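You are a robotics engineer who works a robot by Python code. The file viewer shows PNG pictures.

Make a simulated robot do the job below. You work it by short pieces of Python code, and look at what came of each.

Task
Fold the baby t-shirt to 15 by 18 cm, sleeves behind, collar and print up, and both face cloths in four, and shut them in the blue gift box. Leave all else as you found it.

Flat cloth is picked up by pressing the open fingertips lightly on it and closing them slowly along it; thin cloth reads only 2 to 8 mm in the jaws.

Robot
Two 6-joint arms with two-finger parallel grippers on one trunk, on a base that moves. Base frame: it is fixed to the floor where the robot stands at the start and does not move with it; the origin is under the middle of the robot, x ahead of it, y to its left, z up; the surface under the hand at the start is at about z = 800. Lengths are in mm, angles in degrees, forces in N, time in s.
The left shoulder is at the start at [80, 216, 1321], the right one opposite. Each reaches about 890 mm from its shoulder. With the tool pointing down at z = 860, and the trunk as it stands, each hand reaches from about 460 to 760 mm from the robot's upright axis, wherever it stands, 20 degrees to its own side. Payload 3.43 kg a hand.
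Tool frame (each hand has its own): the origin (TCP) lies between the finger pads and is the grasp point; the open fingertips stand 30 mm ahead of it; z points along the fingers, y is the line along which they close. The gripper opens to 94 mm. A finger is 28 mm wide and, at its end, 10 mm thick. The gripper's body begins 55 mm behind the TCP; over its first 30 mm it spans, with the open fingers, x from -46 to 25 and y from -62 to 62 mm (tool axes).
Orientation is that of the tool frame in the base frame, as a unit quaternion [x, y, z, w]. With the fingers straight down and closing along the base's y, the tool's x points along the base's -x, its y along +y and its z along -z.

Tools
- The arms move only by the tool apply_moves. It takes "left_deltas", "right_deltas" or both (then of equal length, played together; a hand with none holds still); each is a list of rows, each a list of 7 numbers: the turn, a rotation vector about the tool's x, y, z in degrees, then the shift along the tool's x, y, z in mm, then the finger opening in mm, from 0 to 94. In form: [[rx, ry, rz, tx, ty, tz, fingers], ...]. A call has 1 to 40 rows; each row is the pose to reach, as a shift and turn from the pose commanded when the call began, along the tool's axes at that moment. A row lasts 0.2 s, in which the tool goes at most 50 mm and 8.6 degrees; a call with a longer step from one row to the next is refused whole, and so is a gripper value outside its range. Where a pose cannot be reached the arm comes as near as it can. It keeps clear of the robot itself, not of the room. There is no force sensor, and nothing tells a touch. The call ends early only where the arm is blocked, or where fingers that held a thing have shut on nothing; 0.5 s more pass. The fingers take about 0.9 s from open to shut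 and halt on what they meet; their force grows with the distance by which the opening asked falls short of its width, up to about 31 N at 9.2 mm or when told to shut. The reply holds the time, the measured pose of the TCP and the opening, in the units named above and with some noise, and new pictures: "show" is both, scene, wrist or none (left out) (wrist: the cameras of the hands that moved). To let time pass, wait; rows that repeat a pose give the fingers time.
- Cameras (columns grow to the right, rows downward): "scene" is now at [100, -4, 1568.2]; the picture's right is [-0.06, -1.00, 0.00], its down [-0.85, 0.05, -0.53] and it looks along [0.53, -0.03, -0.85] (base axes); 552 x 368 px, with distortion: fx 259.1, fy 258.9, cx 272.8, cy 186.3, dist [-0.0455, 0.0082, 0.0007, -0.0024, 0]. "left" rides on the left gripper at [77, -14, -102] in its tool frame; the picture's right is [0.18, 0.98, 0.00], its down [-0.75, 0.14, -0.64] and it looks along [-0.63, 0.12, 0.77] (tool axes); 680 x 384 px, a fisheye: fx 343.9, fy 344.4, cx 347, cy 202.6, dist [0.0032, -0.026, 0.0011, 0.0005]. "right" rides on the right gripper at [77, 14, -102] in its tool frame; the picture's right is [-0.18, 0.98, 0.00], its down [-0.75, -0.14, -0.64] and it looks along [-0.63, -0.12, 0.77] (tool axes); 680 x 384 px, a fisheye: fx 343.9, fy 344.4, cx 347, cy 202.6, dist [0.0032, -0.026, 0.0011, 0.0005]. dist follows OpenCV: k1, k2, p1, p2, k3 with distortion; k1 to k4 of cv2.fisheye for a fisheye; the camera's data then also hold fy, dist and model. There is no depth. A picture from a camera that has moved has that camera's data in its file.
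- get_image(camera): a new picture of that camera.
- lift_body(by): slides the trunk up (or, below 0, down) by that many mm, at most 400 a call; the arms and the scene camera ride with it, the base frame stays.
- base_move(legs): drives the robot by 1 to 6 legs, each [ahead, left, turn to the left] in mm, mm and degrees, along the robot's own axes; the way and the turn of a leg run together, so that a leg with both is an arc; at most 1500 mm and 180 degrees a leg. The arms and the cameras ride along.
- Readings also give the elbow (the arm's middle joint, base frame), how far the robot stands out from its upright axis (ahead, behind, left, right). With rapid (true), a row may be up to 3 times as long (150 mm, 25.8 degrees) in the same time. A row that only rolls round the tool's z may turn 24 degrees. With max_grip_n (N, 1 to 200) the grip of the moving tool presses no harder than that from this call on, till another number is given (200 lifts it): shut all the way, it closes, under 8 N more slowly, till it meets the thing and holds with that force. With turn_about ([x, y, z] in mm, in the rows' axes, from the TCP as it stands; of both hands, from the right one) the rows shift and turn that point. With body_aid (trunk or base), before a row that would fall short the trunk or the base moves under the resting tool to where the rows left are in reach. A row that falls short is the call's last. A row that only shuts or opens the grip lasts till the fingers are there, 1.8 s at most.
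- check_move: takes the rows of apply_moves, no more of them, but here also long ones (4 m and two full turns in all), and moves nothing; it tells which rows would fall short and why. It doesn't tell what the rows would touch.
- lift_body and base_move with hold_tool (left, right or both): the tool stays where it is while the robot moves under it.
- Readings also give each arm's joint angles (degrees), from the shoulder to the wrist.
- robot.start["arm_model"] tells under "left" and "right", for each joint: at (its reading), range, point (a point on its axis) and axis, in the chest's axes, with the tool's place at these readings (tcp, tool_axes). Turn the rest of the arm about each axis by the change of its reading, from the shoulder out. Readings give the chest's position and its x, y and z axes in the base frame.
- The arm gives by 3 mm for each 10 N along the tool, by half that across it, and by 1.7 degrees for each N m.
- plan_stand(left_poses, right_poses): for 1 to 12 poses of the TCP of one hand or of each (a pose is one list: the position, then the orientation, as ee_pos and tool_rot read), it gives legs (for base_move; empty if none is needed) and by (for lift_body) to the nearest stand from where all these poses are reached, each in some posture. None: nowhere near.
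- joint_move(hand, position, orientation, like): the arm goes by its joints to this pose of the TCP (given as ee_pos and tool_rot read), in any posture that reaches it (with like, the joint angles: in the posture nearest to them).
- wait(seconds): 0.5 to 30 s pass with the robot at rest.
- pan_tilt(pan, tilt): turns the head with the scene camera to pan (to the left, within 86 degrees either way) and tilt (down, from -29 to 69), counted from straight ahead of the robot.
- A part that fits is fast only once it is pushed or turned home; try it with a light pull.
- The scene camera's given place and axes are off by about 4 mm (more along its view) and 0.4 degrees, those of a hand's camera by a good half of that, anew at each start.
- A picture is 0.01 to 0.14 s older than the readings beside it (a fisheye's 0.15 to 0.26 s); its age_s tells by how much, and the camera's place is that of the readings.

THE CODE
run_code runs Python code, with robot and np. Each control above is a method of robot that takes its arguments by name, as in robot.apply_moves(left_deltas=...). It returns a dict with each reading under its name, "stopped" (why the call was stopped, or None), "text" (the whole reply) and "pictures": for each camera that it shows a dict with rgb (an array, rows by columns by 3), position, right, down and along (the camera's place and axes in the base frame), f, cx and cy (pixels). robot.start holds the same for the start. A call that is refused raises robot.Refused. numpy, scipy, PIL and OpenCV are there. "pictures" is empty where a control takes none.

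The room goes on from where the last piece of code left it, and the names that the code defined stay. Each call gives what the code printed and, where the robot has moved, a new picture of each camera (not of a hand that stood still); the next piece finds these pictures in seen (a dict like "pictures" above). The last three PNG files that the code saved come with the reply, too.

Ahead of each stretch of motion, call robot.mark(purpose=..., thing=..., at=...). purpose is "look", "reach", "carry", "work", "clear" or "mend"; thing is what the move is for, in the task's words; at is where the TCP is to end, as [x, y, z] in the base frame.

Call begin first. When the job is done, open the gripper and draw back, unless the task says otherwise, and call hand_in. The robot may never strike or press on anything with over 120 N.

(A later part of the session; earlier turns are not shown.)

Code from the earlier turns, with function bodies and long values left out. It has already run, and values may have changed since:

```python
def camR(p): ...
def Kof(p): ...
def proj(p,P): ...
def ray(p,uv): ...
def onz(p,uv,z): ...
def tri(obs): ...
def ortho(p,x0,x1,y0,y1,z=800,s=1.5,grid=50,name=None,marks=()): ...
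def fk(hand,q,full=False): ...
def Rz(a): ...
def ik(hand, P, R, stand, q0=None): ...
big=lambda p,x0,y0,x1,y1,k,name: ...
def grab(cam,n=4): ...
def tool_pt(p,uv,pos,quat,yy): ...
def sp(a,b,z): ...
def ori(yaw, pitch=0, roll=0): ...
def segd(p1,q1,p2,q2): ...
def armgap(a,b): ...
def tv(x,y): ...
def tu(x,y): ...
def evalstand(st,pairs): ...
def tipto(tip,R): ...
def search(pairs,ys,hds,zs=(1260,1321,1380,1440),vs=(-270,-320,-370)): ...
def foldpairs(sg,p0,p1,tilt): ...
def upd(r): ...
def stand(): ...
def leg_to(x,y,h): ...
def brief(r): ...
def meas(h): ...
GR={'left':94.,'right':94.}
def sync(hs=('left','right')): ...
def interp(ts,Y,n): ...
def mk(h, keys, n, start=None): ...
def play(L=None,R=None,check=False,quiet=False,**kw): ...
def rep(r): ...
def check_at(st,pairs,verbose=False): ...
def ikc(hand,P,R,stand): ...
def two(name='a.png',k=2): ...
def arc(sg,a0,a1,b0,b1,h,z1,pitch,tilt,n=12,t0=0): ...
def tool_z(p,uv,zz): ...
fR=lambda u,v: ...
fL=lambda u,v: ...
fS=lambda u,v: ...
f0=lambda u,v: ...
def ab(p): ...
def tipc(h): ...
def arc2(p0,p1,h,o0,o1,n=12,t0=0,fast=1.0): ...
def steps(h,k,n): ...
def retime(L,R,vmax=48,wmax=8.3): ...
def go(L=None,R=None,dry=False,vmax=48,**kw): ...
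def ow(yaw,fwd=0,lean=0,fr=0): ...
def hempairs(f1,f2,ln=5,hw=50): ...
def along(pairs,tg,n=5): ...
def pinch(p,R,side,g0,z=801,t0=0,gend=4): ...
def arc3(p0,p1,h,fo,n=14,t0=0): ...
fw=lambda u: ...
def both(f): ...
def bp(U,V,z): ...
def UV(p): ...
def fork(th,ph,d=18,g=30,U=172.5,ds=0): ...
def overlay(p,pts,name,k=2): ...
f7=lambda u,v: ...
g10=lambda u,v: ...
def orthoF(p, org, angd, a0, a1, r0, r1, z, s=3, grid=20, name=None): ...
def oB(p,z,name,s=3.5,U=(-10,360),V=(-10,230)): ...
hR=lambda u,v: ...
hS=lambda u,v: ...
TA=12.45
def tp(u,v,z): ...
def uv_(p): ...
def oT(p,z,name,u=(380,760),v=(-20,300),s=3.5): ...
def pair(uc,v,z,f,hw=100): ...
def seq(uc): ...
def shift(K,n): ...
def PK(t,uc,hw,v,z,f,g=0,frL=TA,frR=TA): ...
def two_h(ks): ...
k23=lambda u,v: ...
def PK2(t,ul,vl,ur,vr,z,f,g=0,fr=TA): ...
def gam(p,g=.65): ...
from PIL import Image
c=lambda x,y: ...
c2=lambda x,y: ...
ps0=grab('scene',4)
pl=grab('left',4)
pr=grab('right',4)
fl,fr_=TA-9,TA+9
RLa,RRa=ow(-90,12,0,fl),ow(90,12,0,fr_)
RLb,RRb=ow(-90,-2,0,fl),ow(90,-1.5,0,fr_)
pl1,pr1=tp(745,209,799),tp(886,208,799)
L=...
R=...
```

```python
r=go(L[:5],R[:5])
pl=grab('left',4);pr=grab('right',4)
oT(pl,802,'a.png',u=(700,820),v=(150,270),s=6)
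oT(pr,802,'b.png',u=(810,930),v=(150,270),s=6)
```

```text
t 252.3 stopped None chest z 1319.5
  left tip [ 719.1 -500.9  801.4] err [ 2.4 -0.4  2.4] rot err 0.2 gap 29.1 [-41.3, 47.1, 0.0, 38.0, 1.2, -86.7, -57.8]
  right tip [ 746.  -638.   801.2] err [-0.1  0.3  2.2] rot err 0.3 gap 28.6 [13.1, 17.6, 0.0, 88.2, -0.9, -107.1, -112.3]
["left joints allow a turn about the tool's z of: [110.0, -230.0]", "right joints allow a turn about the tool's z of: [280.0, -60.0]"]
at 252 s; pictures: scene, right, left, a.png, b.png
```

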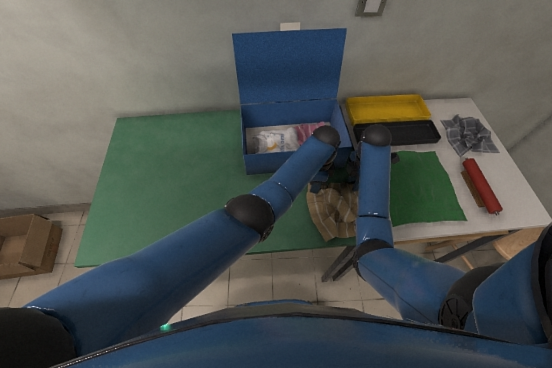

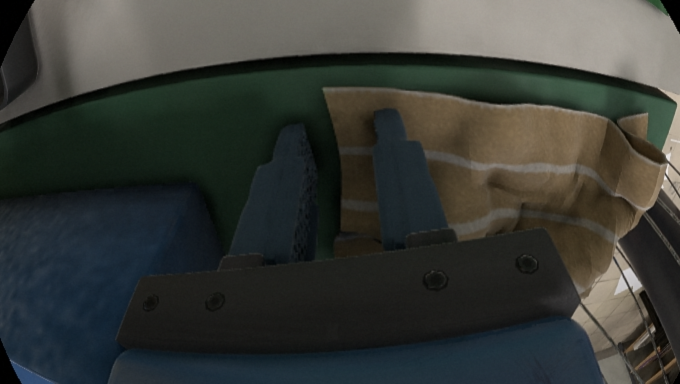

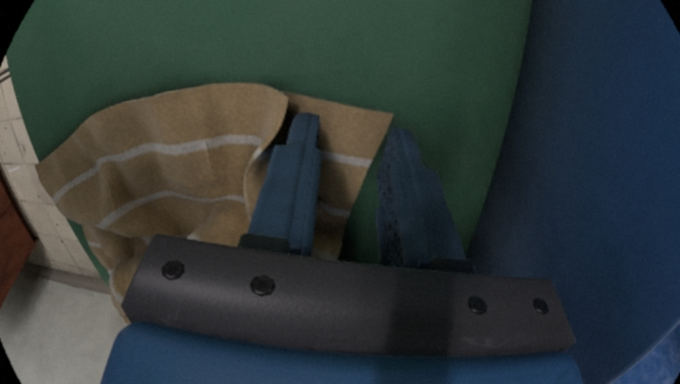

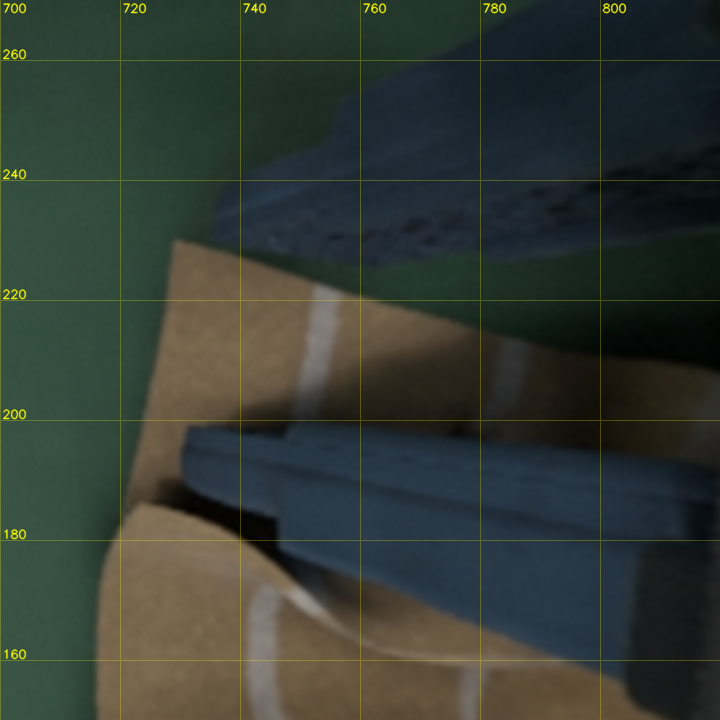

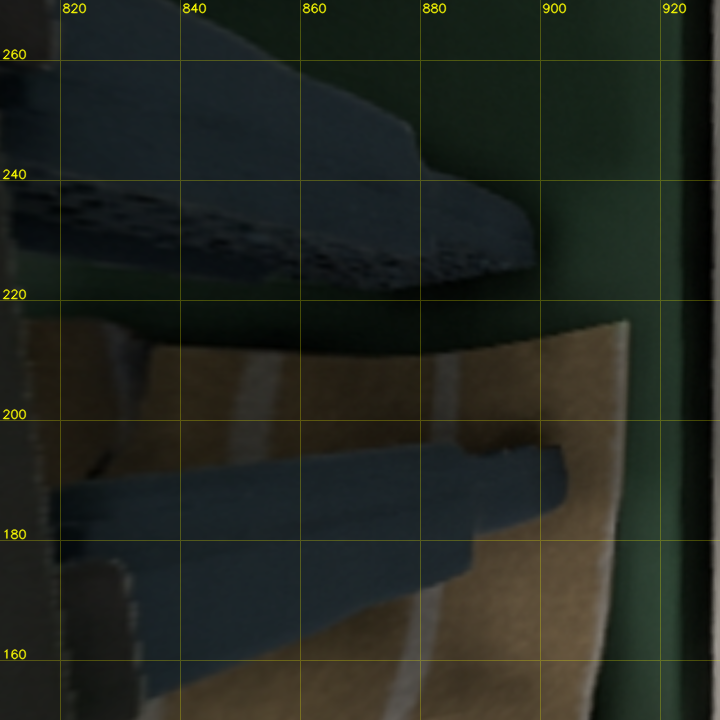

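```python
L=pinch(pl1,RLb,-1,29,z=799.3); R=pinch(pr1,RRb,1,29,z=799.3)
L+=[(8,L[-1][1],RLb,0),(12,tp(738,184,850),ow(-90,10,0,TA-5),0)]
R+=[(8,R[-1][1],RRb,0),(12,tp(888,184,850),ow(90,10,0,TA+5),0)]
r=go(L,R)
pl=grab('left',4);pr=grab('right',4)
two('a.png') if False else None
Image.fromarray(np.vstack([pl['rgb'],pr['rgb']])).resize((1020,1152),Image.BICUBIC).save('a.png')
```

```text
t 264.8 stopped None chest z 1319.4
  left tip [ 692.5 -498.8  851.5] err [1.7 0.2 1.5] rot err 0.3 gap 2.9 [-45.6, 32.3, 0.0, 73.3, -6.8, -97.7, -50.8]
  right tip [ 722.2 -645.7  851.3] err [-1.  -0.2  1.3] rot err 0.3 gap 2.1 [16.4, 9.3, 0.0, 108.5, 3.5, -108.4, -110.2]
["left joints allow a turn about the tool's z of: [120.0, -220.0]", "right joints allow a turn about the tool's z of: [280.0, -60.0]"]
at 265 s; pictures: scene, right, left, a.png
```

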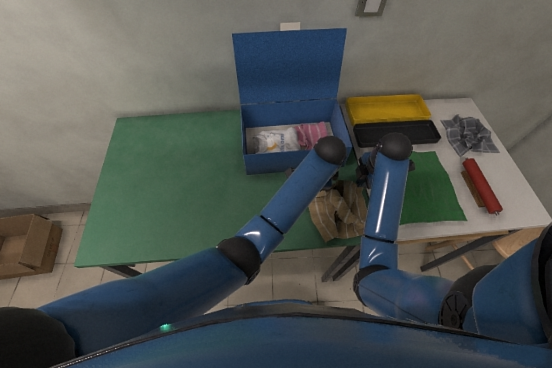

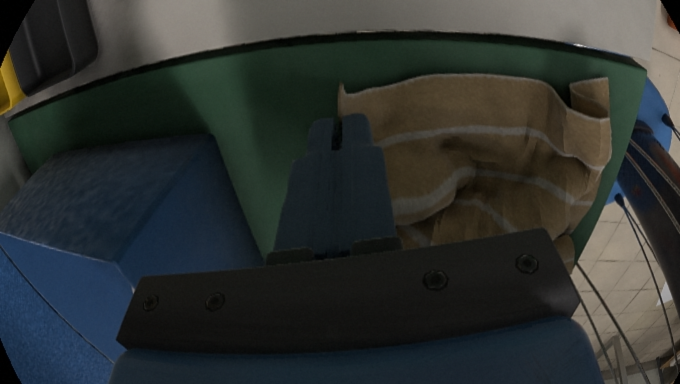

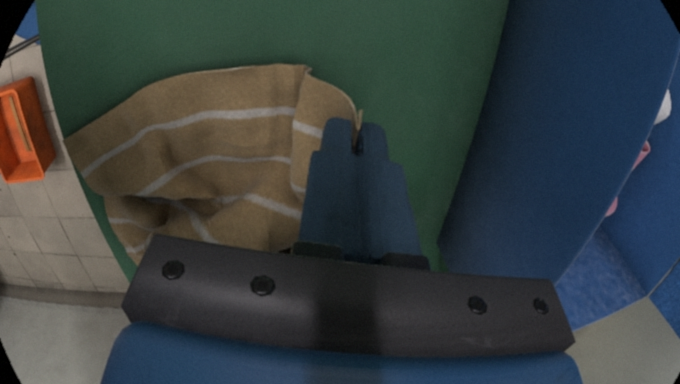

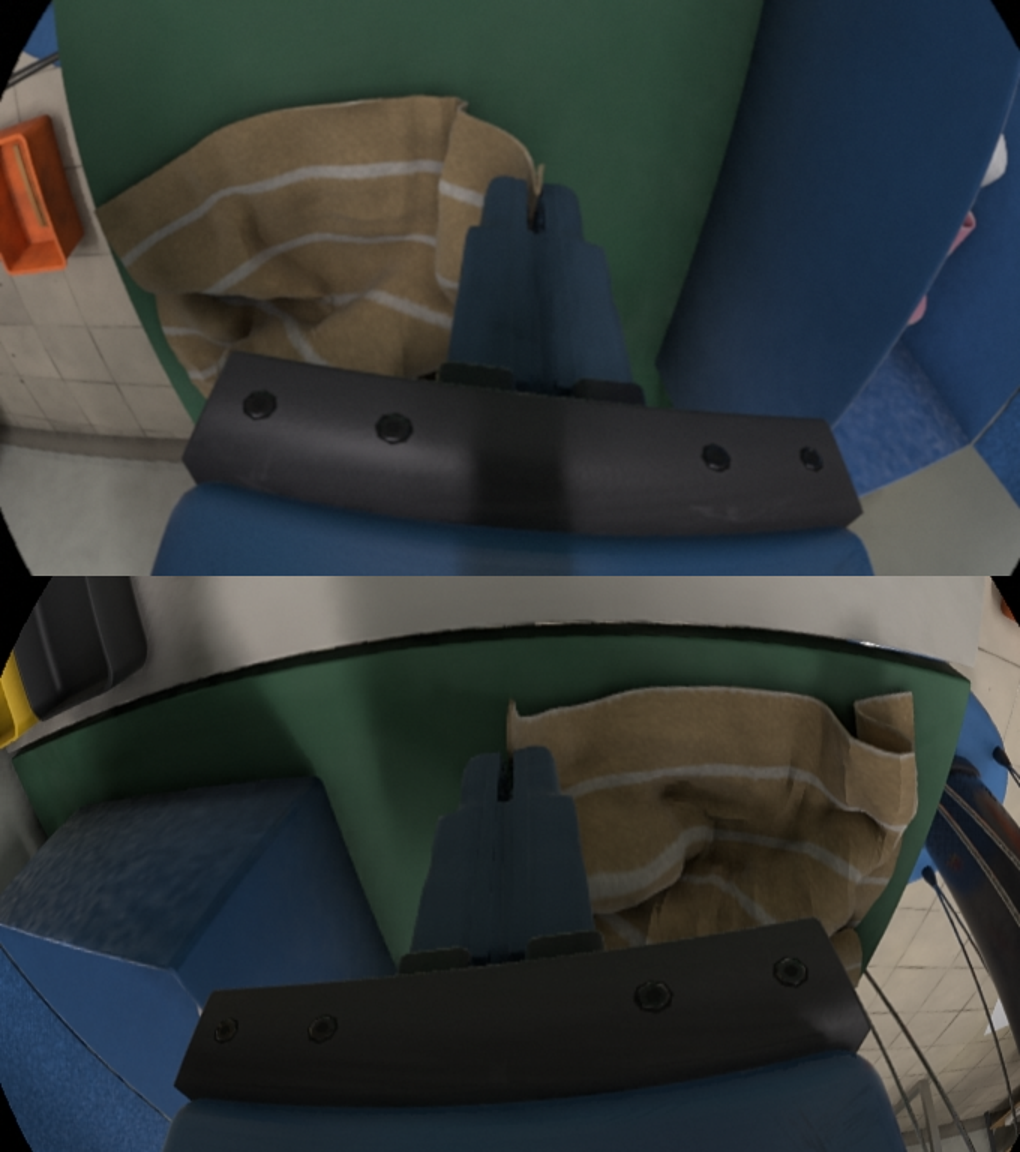

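```python
robot.mark(purpose='carry',thing='tan face cloth',at=list(map(float,tipto(tp(468,134,1046),ow(90,38,0,TA))[0])))
r=upd(robot.lift_body(by=85)); sync(); print(stand(),uv_(tipc('left')),tipc('left')[2],uv_(tipc('right')),GR)
L,R=two_h([PK(4,785,88,165,1000,28),PK(8,700,95,142,1046,38),PK(14,470,97,132,1052,41),PK(18,370,97,134,1046,39)])
go(L,R,dry=True)
```

```text
(164.9, -436.8, 12.3, 1405.4) [738.6 185.3] 935.271648818926 [887.7 183.3] {'left': 0.0, 'right': 0.0}
left max step 43.1 6.2 margins [10, 8, 7, 5, 5, 5, 6, 8, 11, 13, 8, 5, 2, 1, 1, 2, 4, 4]
right max step 43.1 6.3 margins [7, 9, 12, 14, 14, 10, 6, 4, 3, 3, 5, 8, 11, 11, 7, 4, 2, 1]
gap [70, 76, 83, 90, 97, 101, 103, 105, 108, 109, 110, 110, 110, 110, 110, 110, 109, 107]
every row is in reach
at 266 s; pictures: scene, right, left
```

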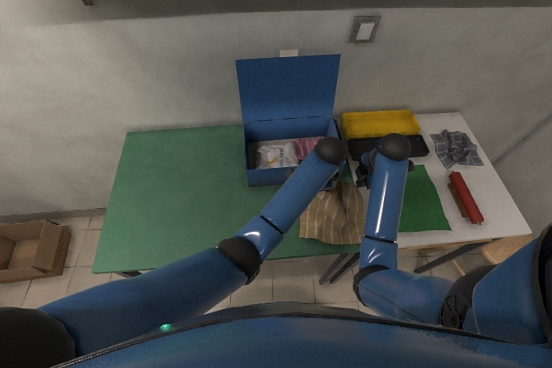

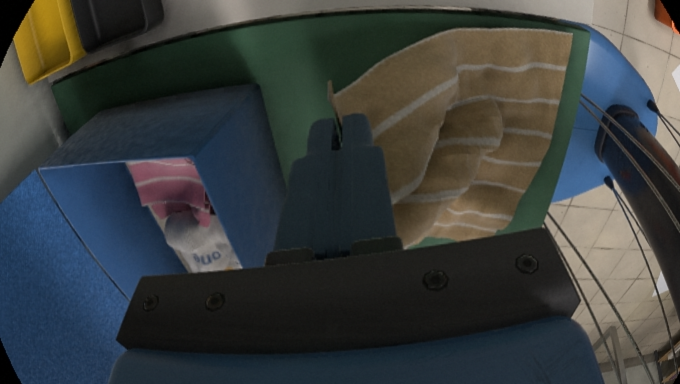

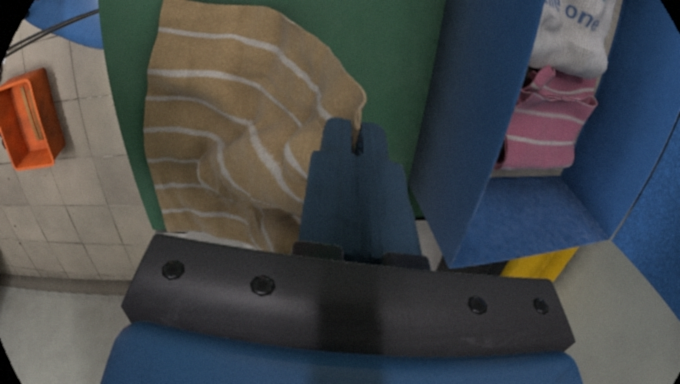

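```python
r=go(L,R)
pl=grab('left',4);pr=grab('right',4);ps=grab('scene',4)
Image.fromarray(np.vstack([pl['rgb'],pr['rgb']])).resize((1020,1152),Image.BICUBIC).save('a.png')
big(ps,60,100,300,300,5,'b.png')
```

```text
t 270.6 stopped None chest z 1405.4
  left tip [ 540.   -55.6 1046.2] err [-1.7  0.1  0.2] rot err 0.2 gap 2.9 [18.9, -10.2, 0.0, 142.7, 11.7, -95.0, -103.8]
  right tip [ 584.5 -245.2 1048.5] err [ 0.9 -0.1  2.5] rot err 0.2 gap 2.1 [-54.7, 12.2, 0.0, 117.0, -31.7, -102.0, -49.6]
["left joints allow a turn about the tool's z of: [60.0, -270.0]", "right joints allow a turn about the tool's z of: [220.0, -120.0]"]
at 272 s; pictures: scene, right, left, a.png, b.png
```

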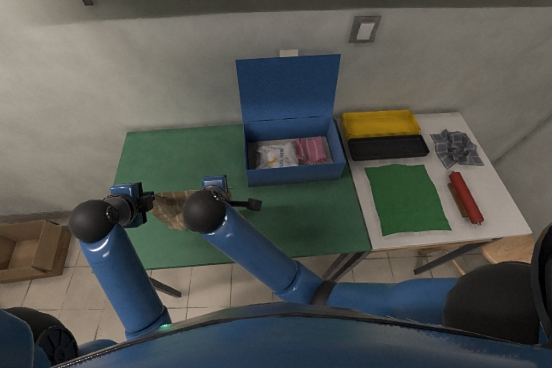

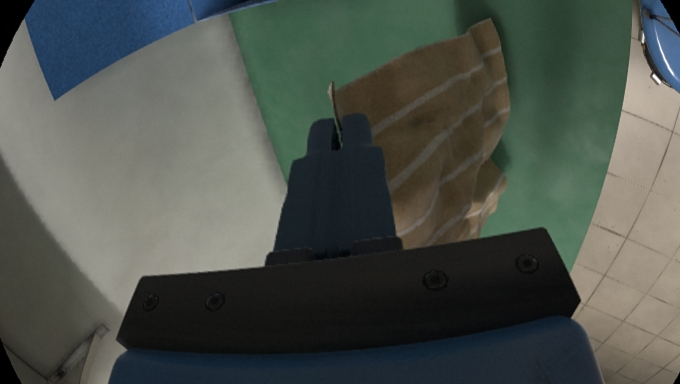

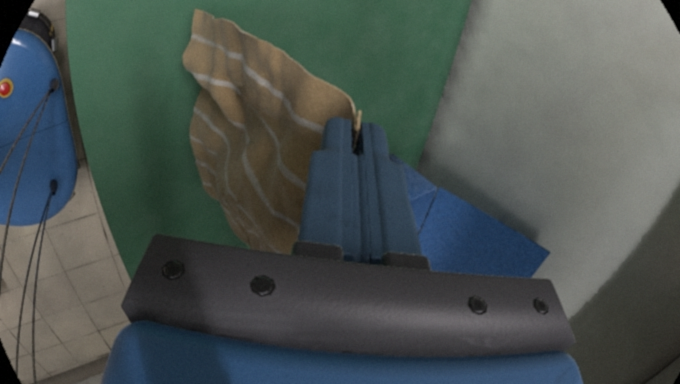

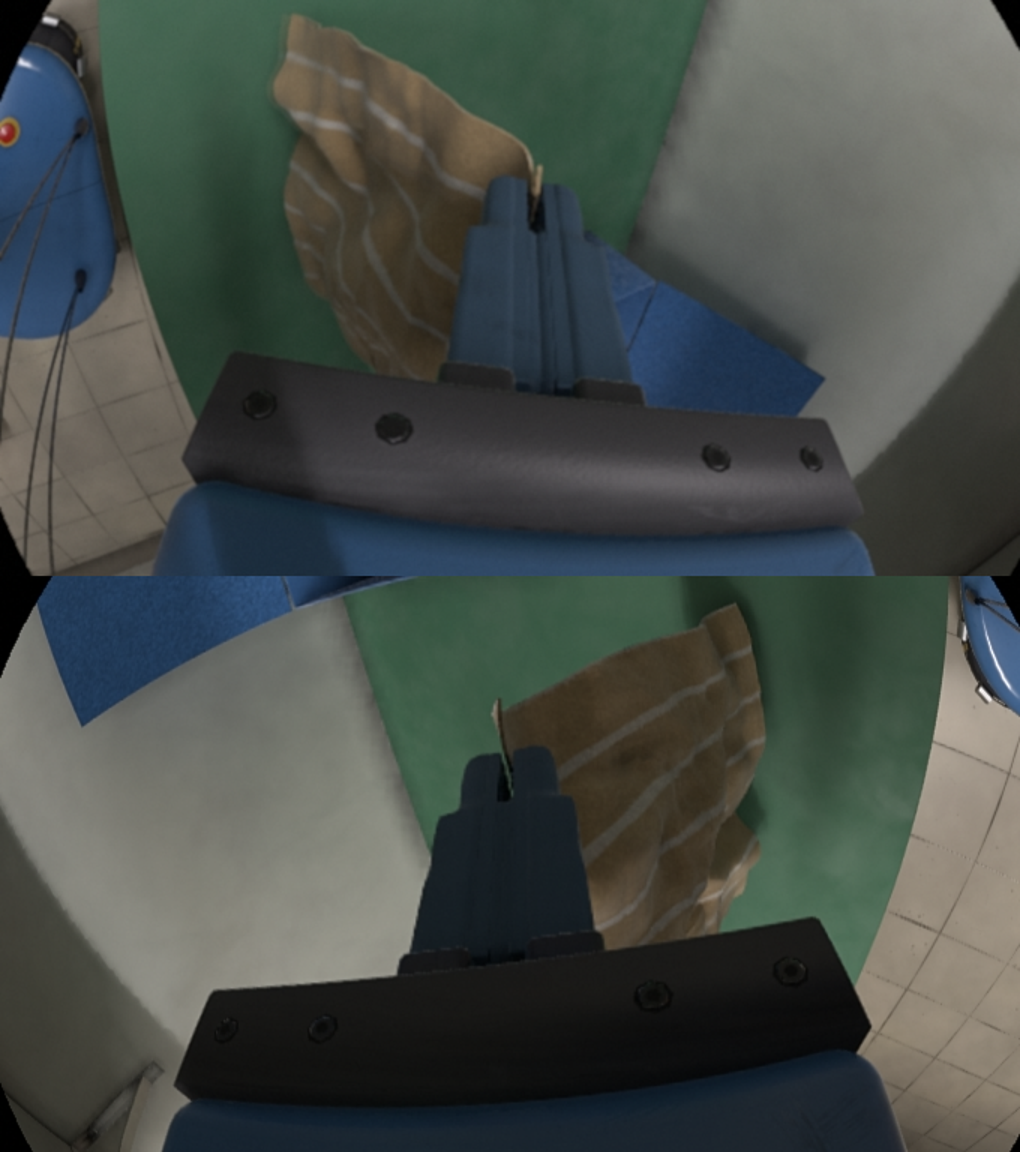

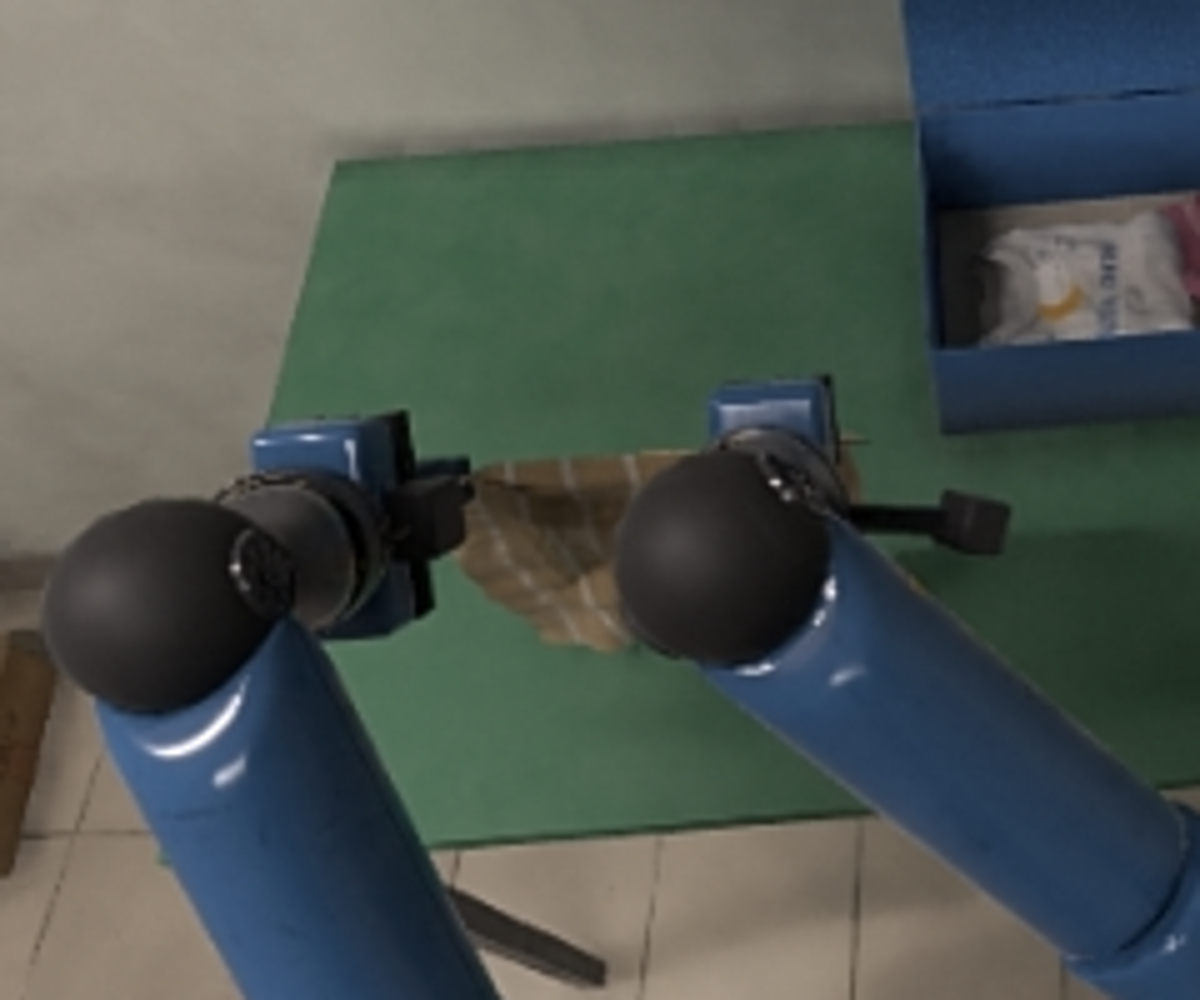

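```python
for nm,p,uv,h in(('L',pl,(195,10),'left'),('R',pr,(491,19),'right')):
    for z in (805,815,825,840):
        X=onz(p,[uv],z)[0];print(nm,z,uv_(X),round(np.linalg.norm(X-tipc(h))))
X=onz(ps,[(60+508/5,100+463/5),(60+568/5,100+459/5),(60+628/5,100+456/5)],1040);print([uv_(x) for x in X])
big(pl,160,0,400,260,4,'a.png');big(pr,300,0,540,260,4,'b.png')
```

```text
L 805 [253.7 134.4] 242
L 815 [252.  131.5] 232
L 825 [250.3 128.6] 222
L 840 [247.8 124.3] 208
R 805 [476.2 146.8] 242
R 815 [478.2 143.6] 231
R 825 [480.2 140.5] 221
R 840 [483.3 135.7] 207
[array([300.5, 139.7]), array([332.8, 139.3]), array([365.1, 138.3])]
at 272 s; pictures: a.png, b.png
```

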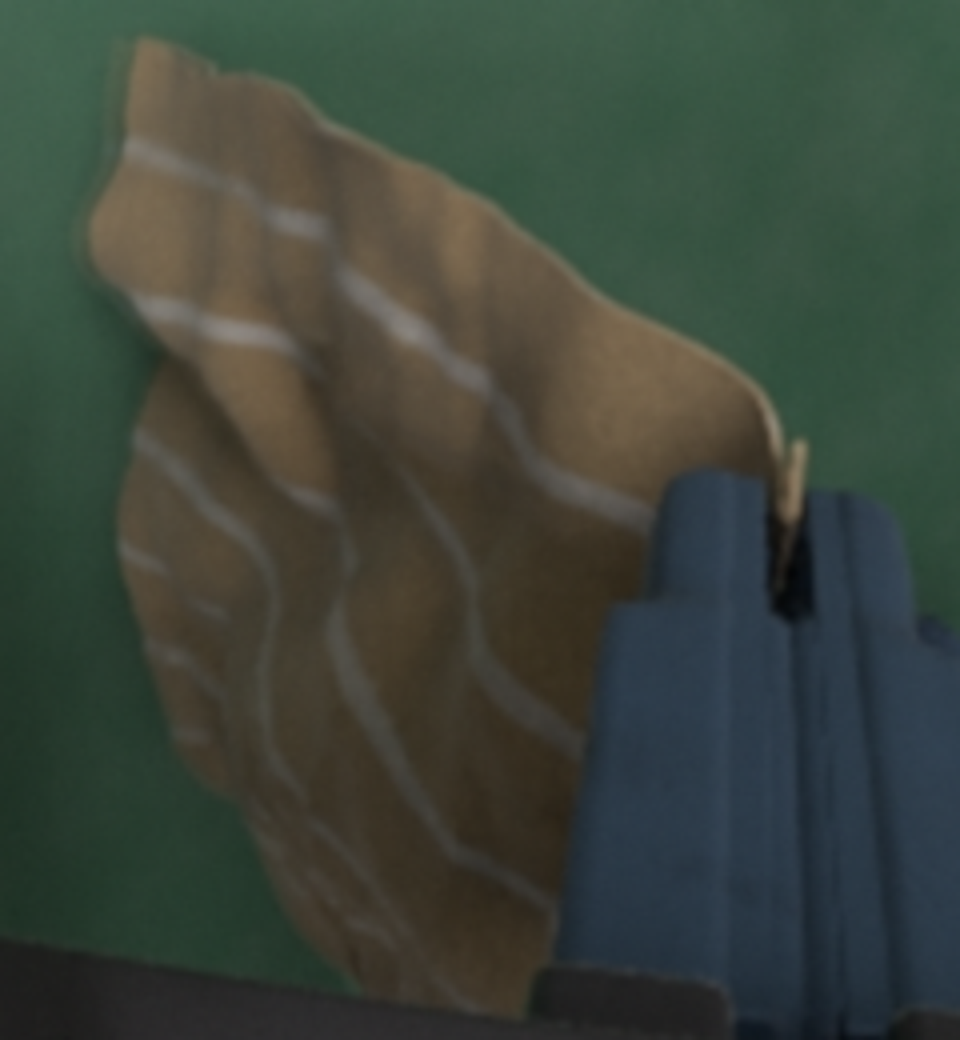

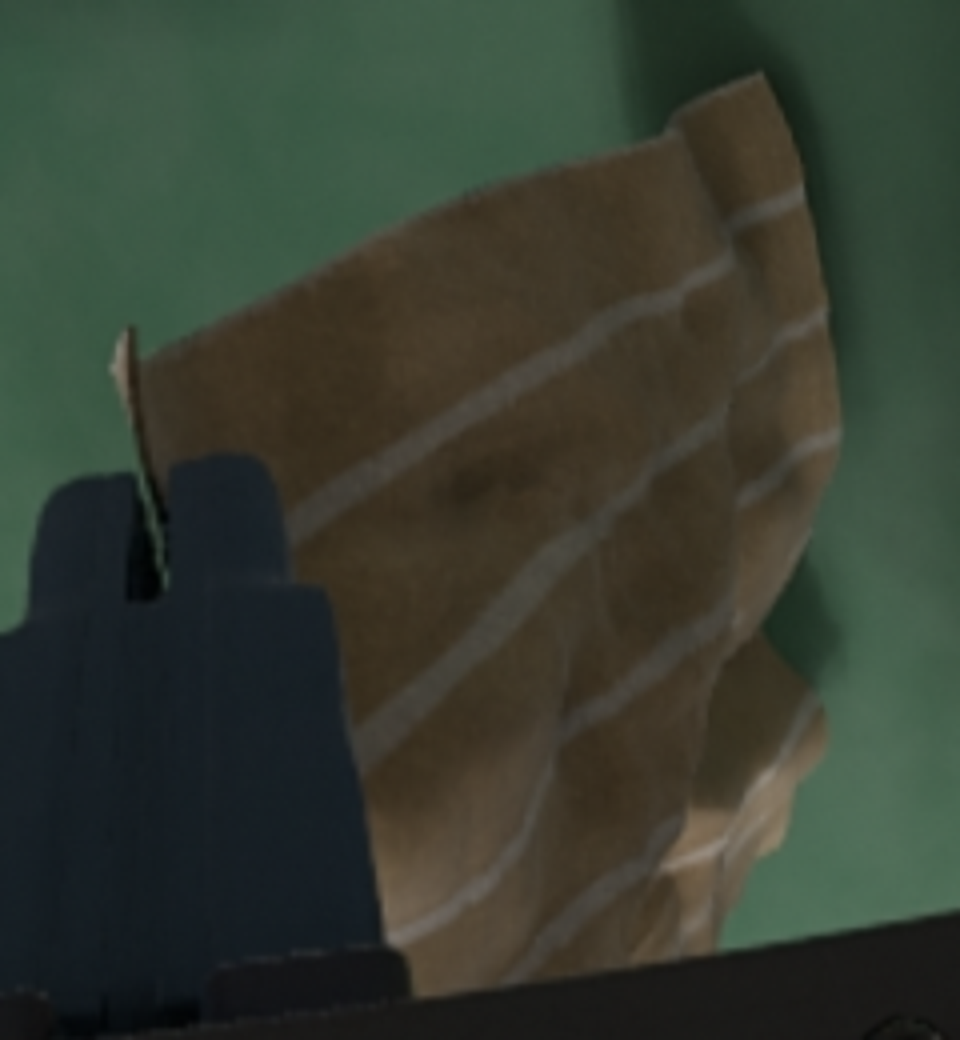

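```python
robot.mark(purpose='work',thing='tan face cloth',at=list(map(float,tipto(tp(467.5,366,846),ow(90,26,0,TA))[0])))
L,R=two_h([PK(3,370,97.5,162,1024,36),PK(6,370,97.5,226,964,32),PK(9,370,97.5,298,900,28),PK(13,370,97.5,368,846,26)])
r=go(L,R)
pl=grab('left',4);pr=grab('right',4);ps=grab('scene',4)
oT(pl,802,'a.png',u=(210,530),v=(90,400),s=3)
oT(pr,802,'b.png',u=(210,530),v=(90,400),s=3)
oT(ps,802,'c.png',u=(210,530),v=(90,400),s=3)
```

```text
t 274.6 stopped None chest z 1405.4
  left tip [768.4  -4.9 845.8] err [-1.7 -0.2 -0.2] rot err 0.3 gap 2.9 [8.7, 24.9, 0.0, 65.5, 4.2, -64.8, -99.3]
  right tip [ 814.2 -195.4  849. ] err [ 2.1 -0.2  3. ] rot err 0.6 gap 2.1 [-31.8, 50.1, 0.0, 20.3, -17.9, -48.8, -48.6]
["left joints allow a turn about the tool's z of: [70.0, -270.0]", "right joints allow a turn about the tool's z of: [220.0, -120.0]"]
at 275 s; pictures: scene, right, left, a.png, b.png, c.png
```

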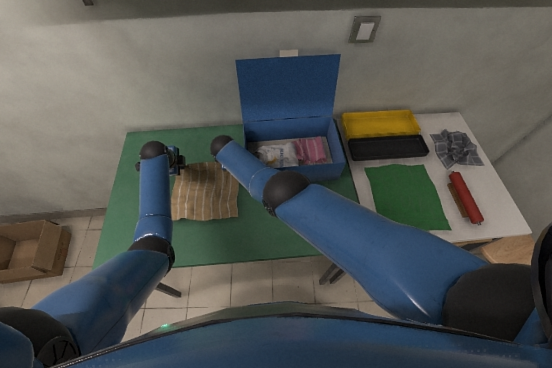

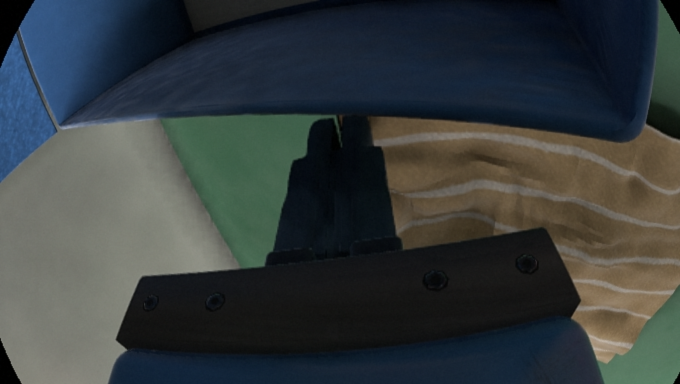

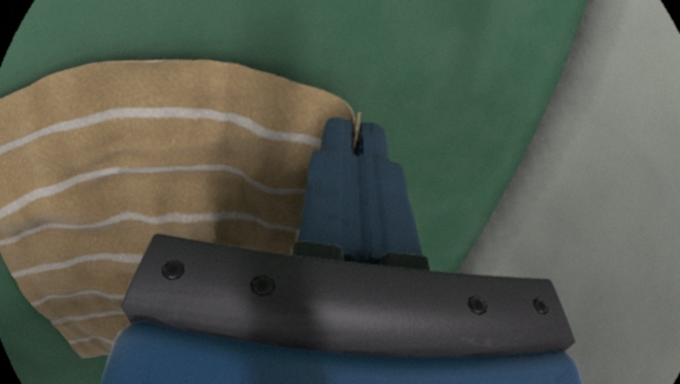

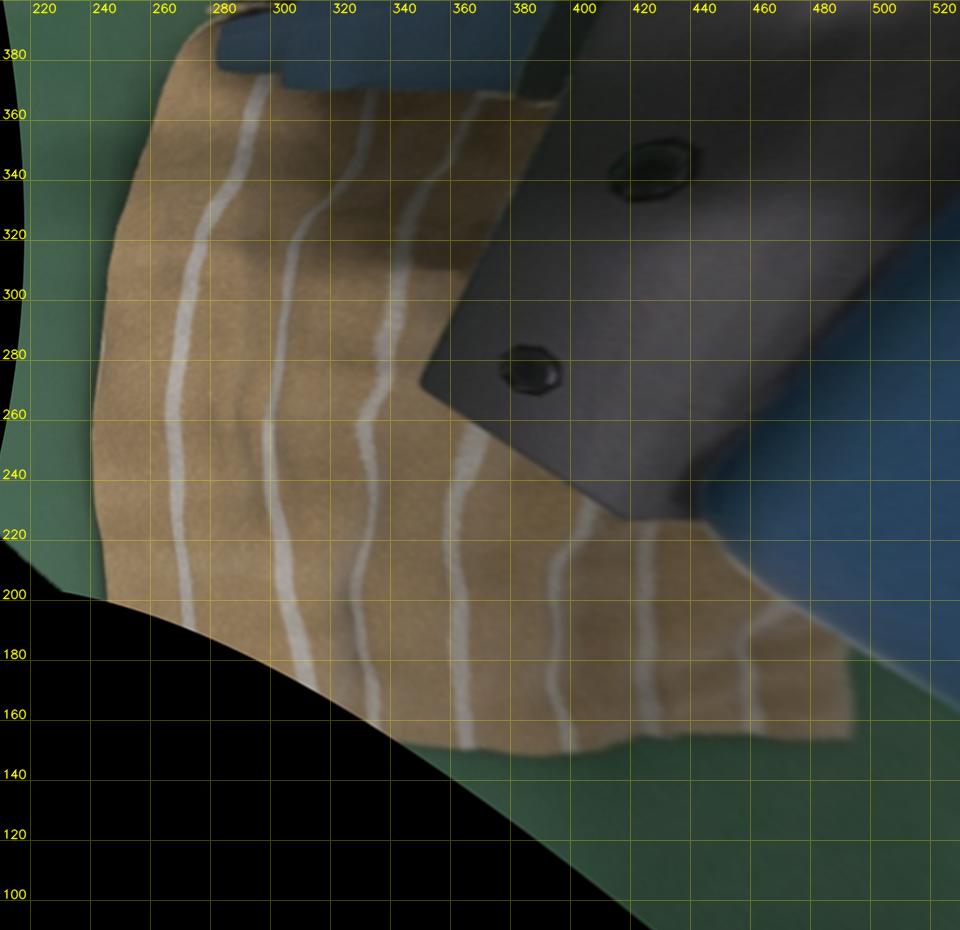

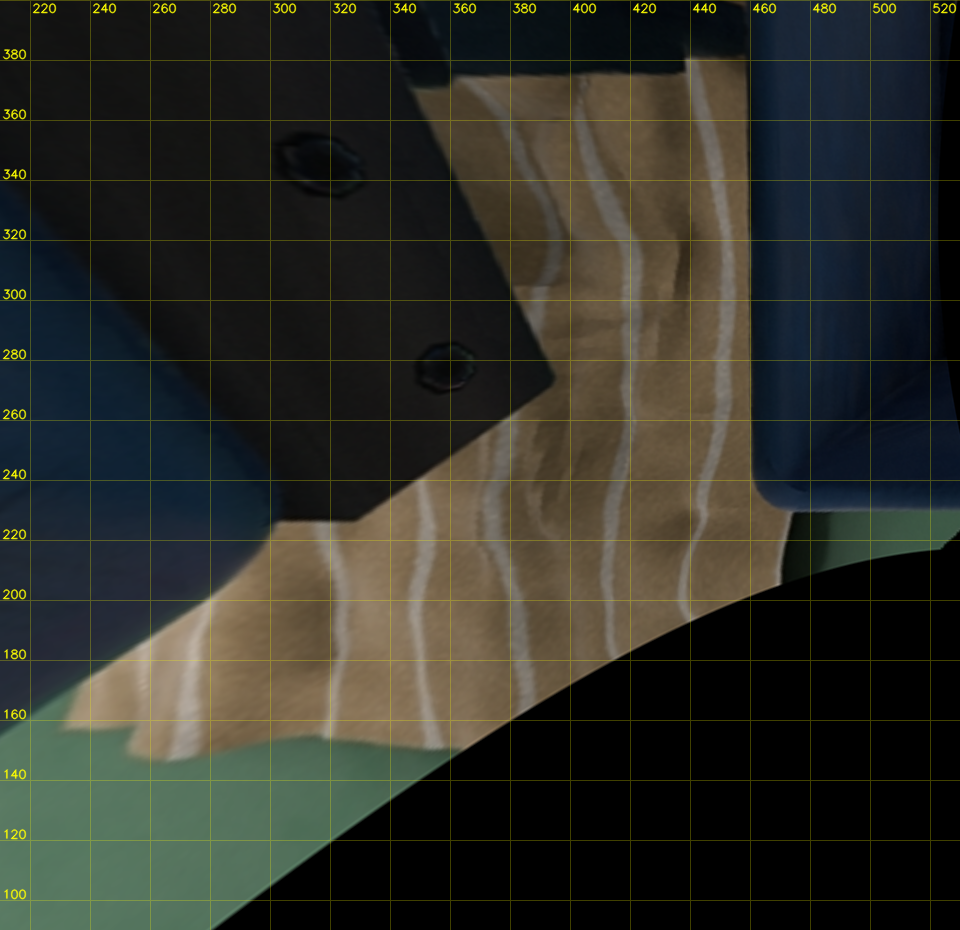

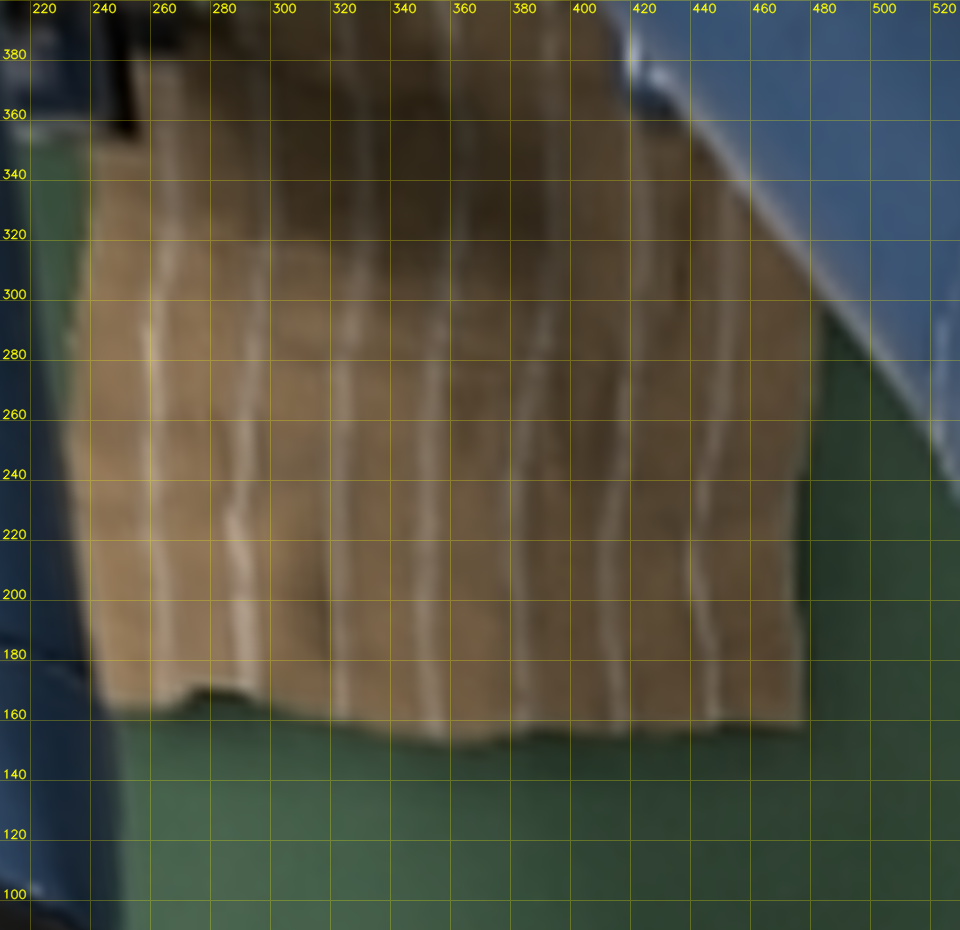

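```python
robot.mark(purpose='work',thing='tan face cloth',at=list(map(float,tipto(tp(461,172,813),ow(90,28,0,TA))[0])))
L,R=two_h([PK2(3,271,326,466,322,880,26),PK2(6,269,268,464,260,886,28),PK2(9,267,216,462,205,851,30),PK2(12,266,184,461,172,813,28)])
r=go(L,R)
pl=grab('left',4);pr=grab('right',4);ps=grab('scene',4)
oT(pl,805,'a.png',u=(210,530),v=(110,330),s=3.5)
oT(pr,805,'b.png',u=(210,530),v=(110,330),s=3.5)
Image.fromarray(np.vstack([pl['rgb'],pr['rgb']])).resize((1020,1152),Image.BICUBIC).save('c.png')
```

```text
t 277.5 stopped None chest z 1405.4
  left tip [586.7 -38.5 812.7] err [-2.3 -0.4 -0.3] rot err 0.3 gap 2.9 [15.0, -6.2, 0.0, 99.2, 7.5, -65.9, -106.0]
  right tip [ 620.7 -230.5  815.5] err [1.3 0.5 2.5] rot err 0.5 gap 2.1 [-47.0, 12.9, 0.0, 76.9, -21.4, -70.8, -39.0]
["left joints allow a turn about the tool's z of: [60.0, -270.0]", "right joints allow a turn about the tool's z of: [210.0, -130.0]"]
at 277 s; pictures: scene, right, left, a.png, b.png, c.png
```

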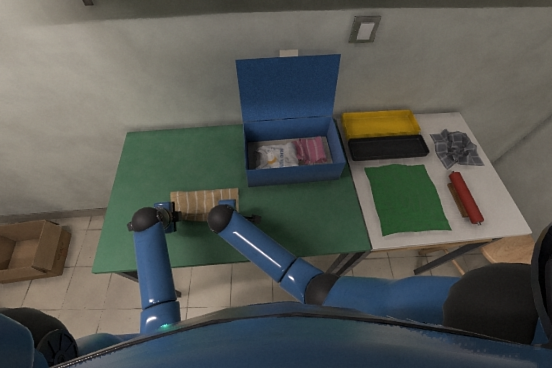

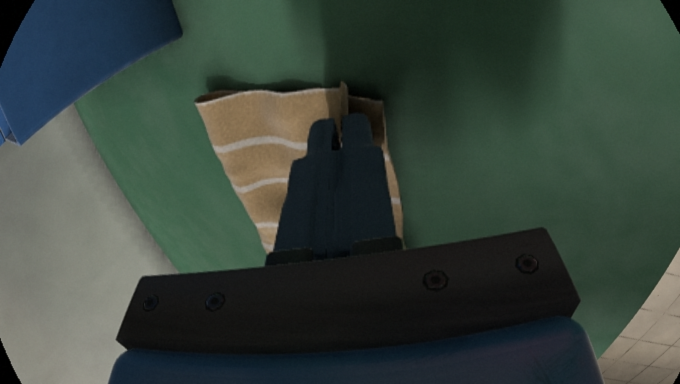

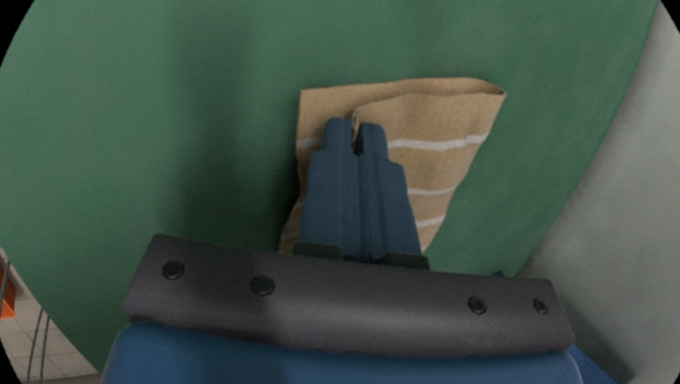

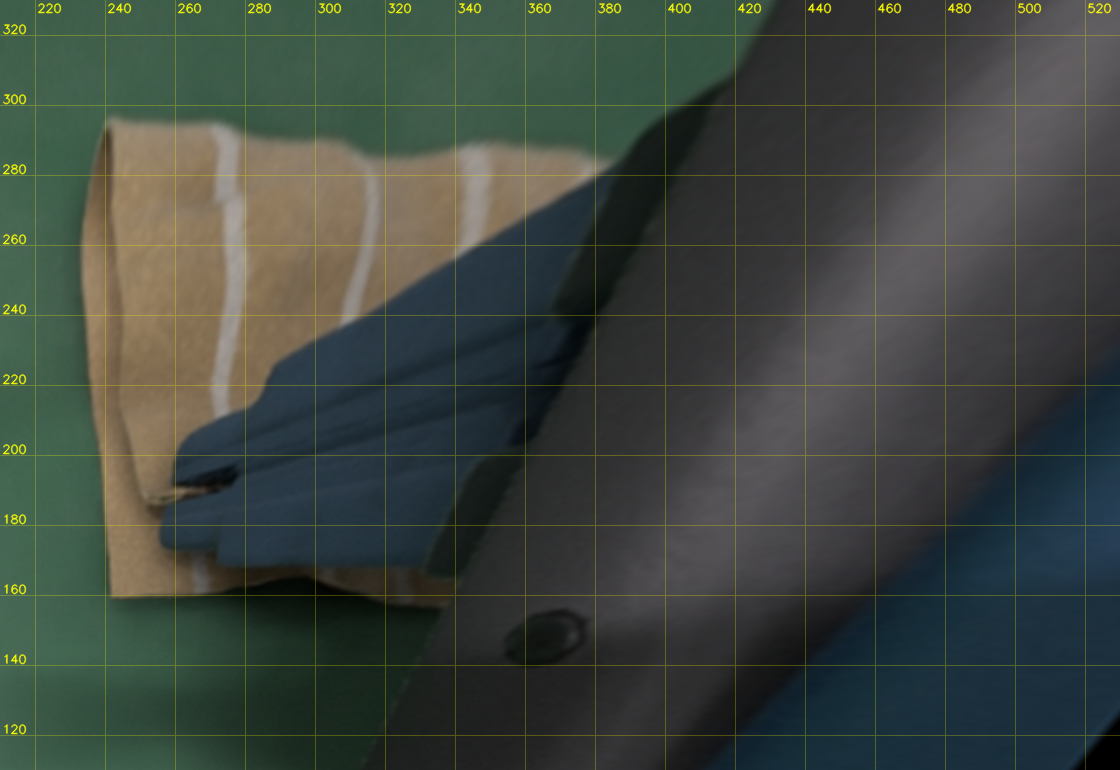

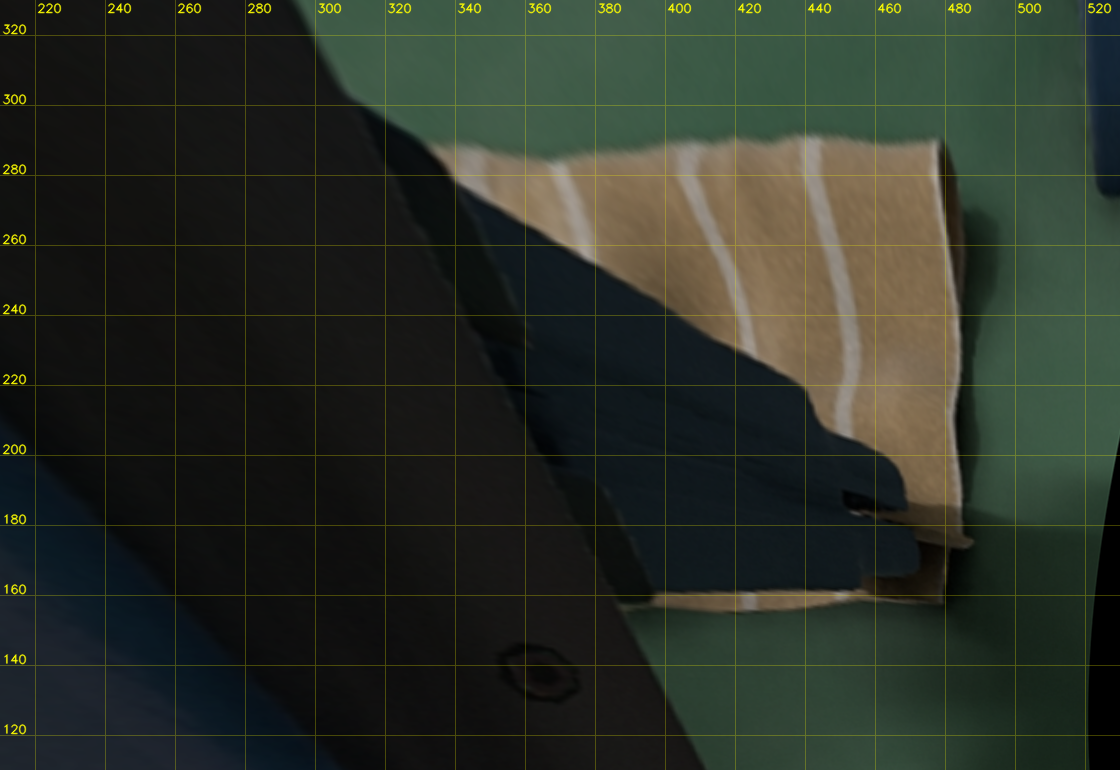

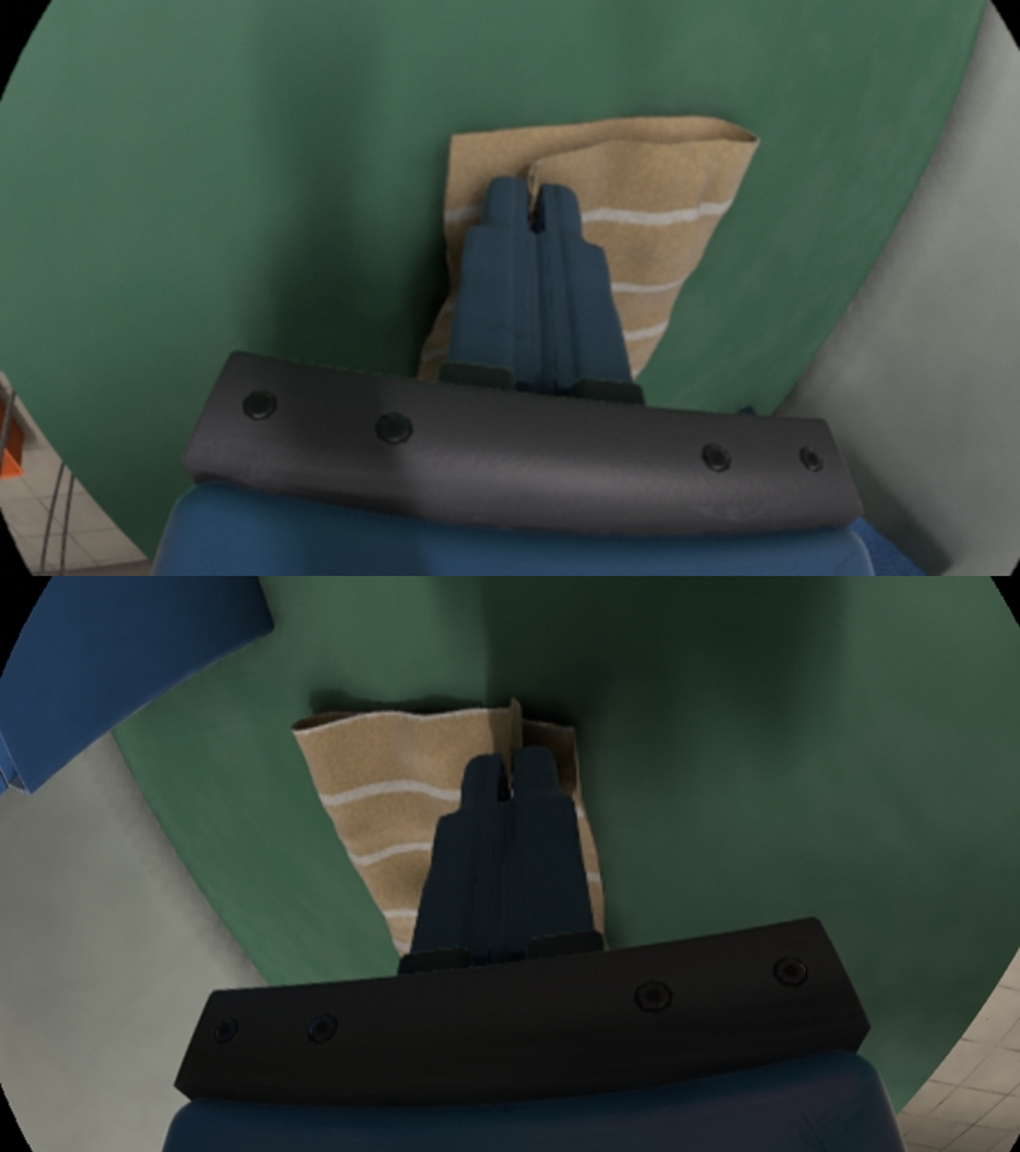

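```python
big(pl,320,80,400,170,11,'a.png');big(pr,300,70,380,160,11,'b.png')
s0=stand()
for h,u,v in(('left',264,165),('right',461,155)):
    print(h,[round(ikc(h,*tipto(tp(u,v,808),ow(-90 if h=='left' else 90,f,0,TA)),s0)[1]) for f in(-15,-5,5,15)])
```

```text
left [11, 16, 24, 34]
right [9, 18, 15, 12]
at 277 s; pictures: a.png, b.png
```

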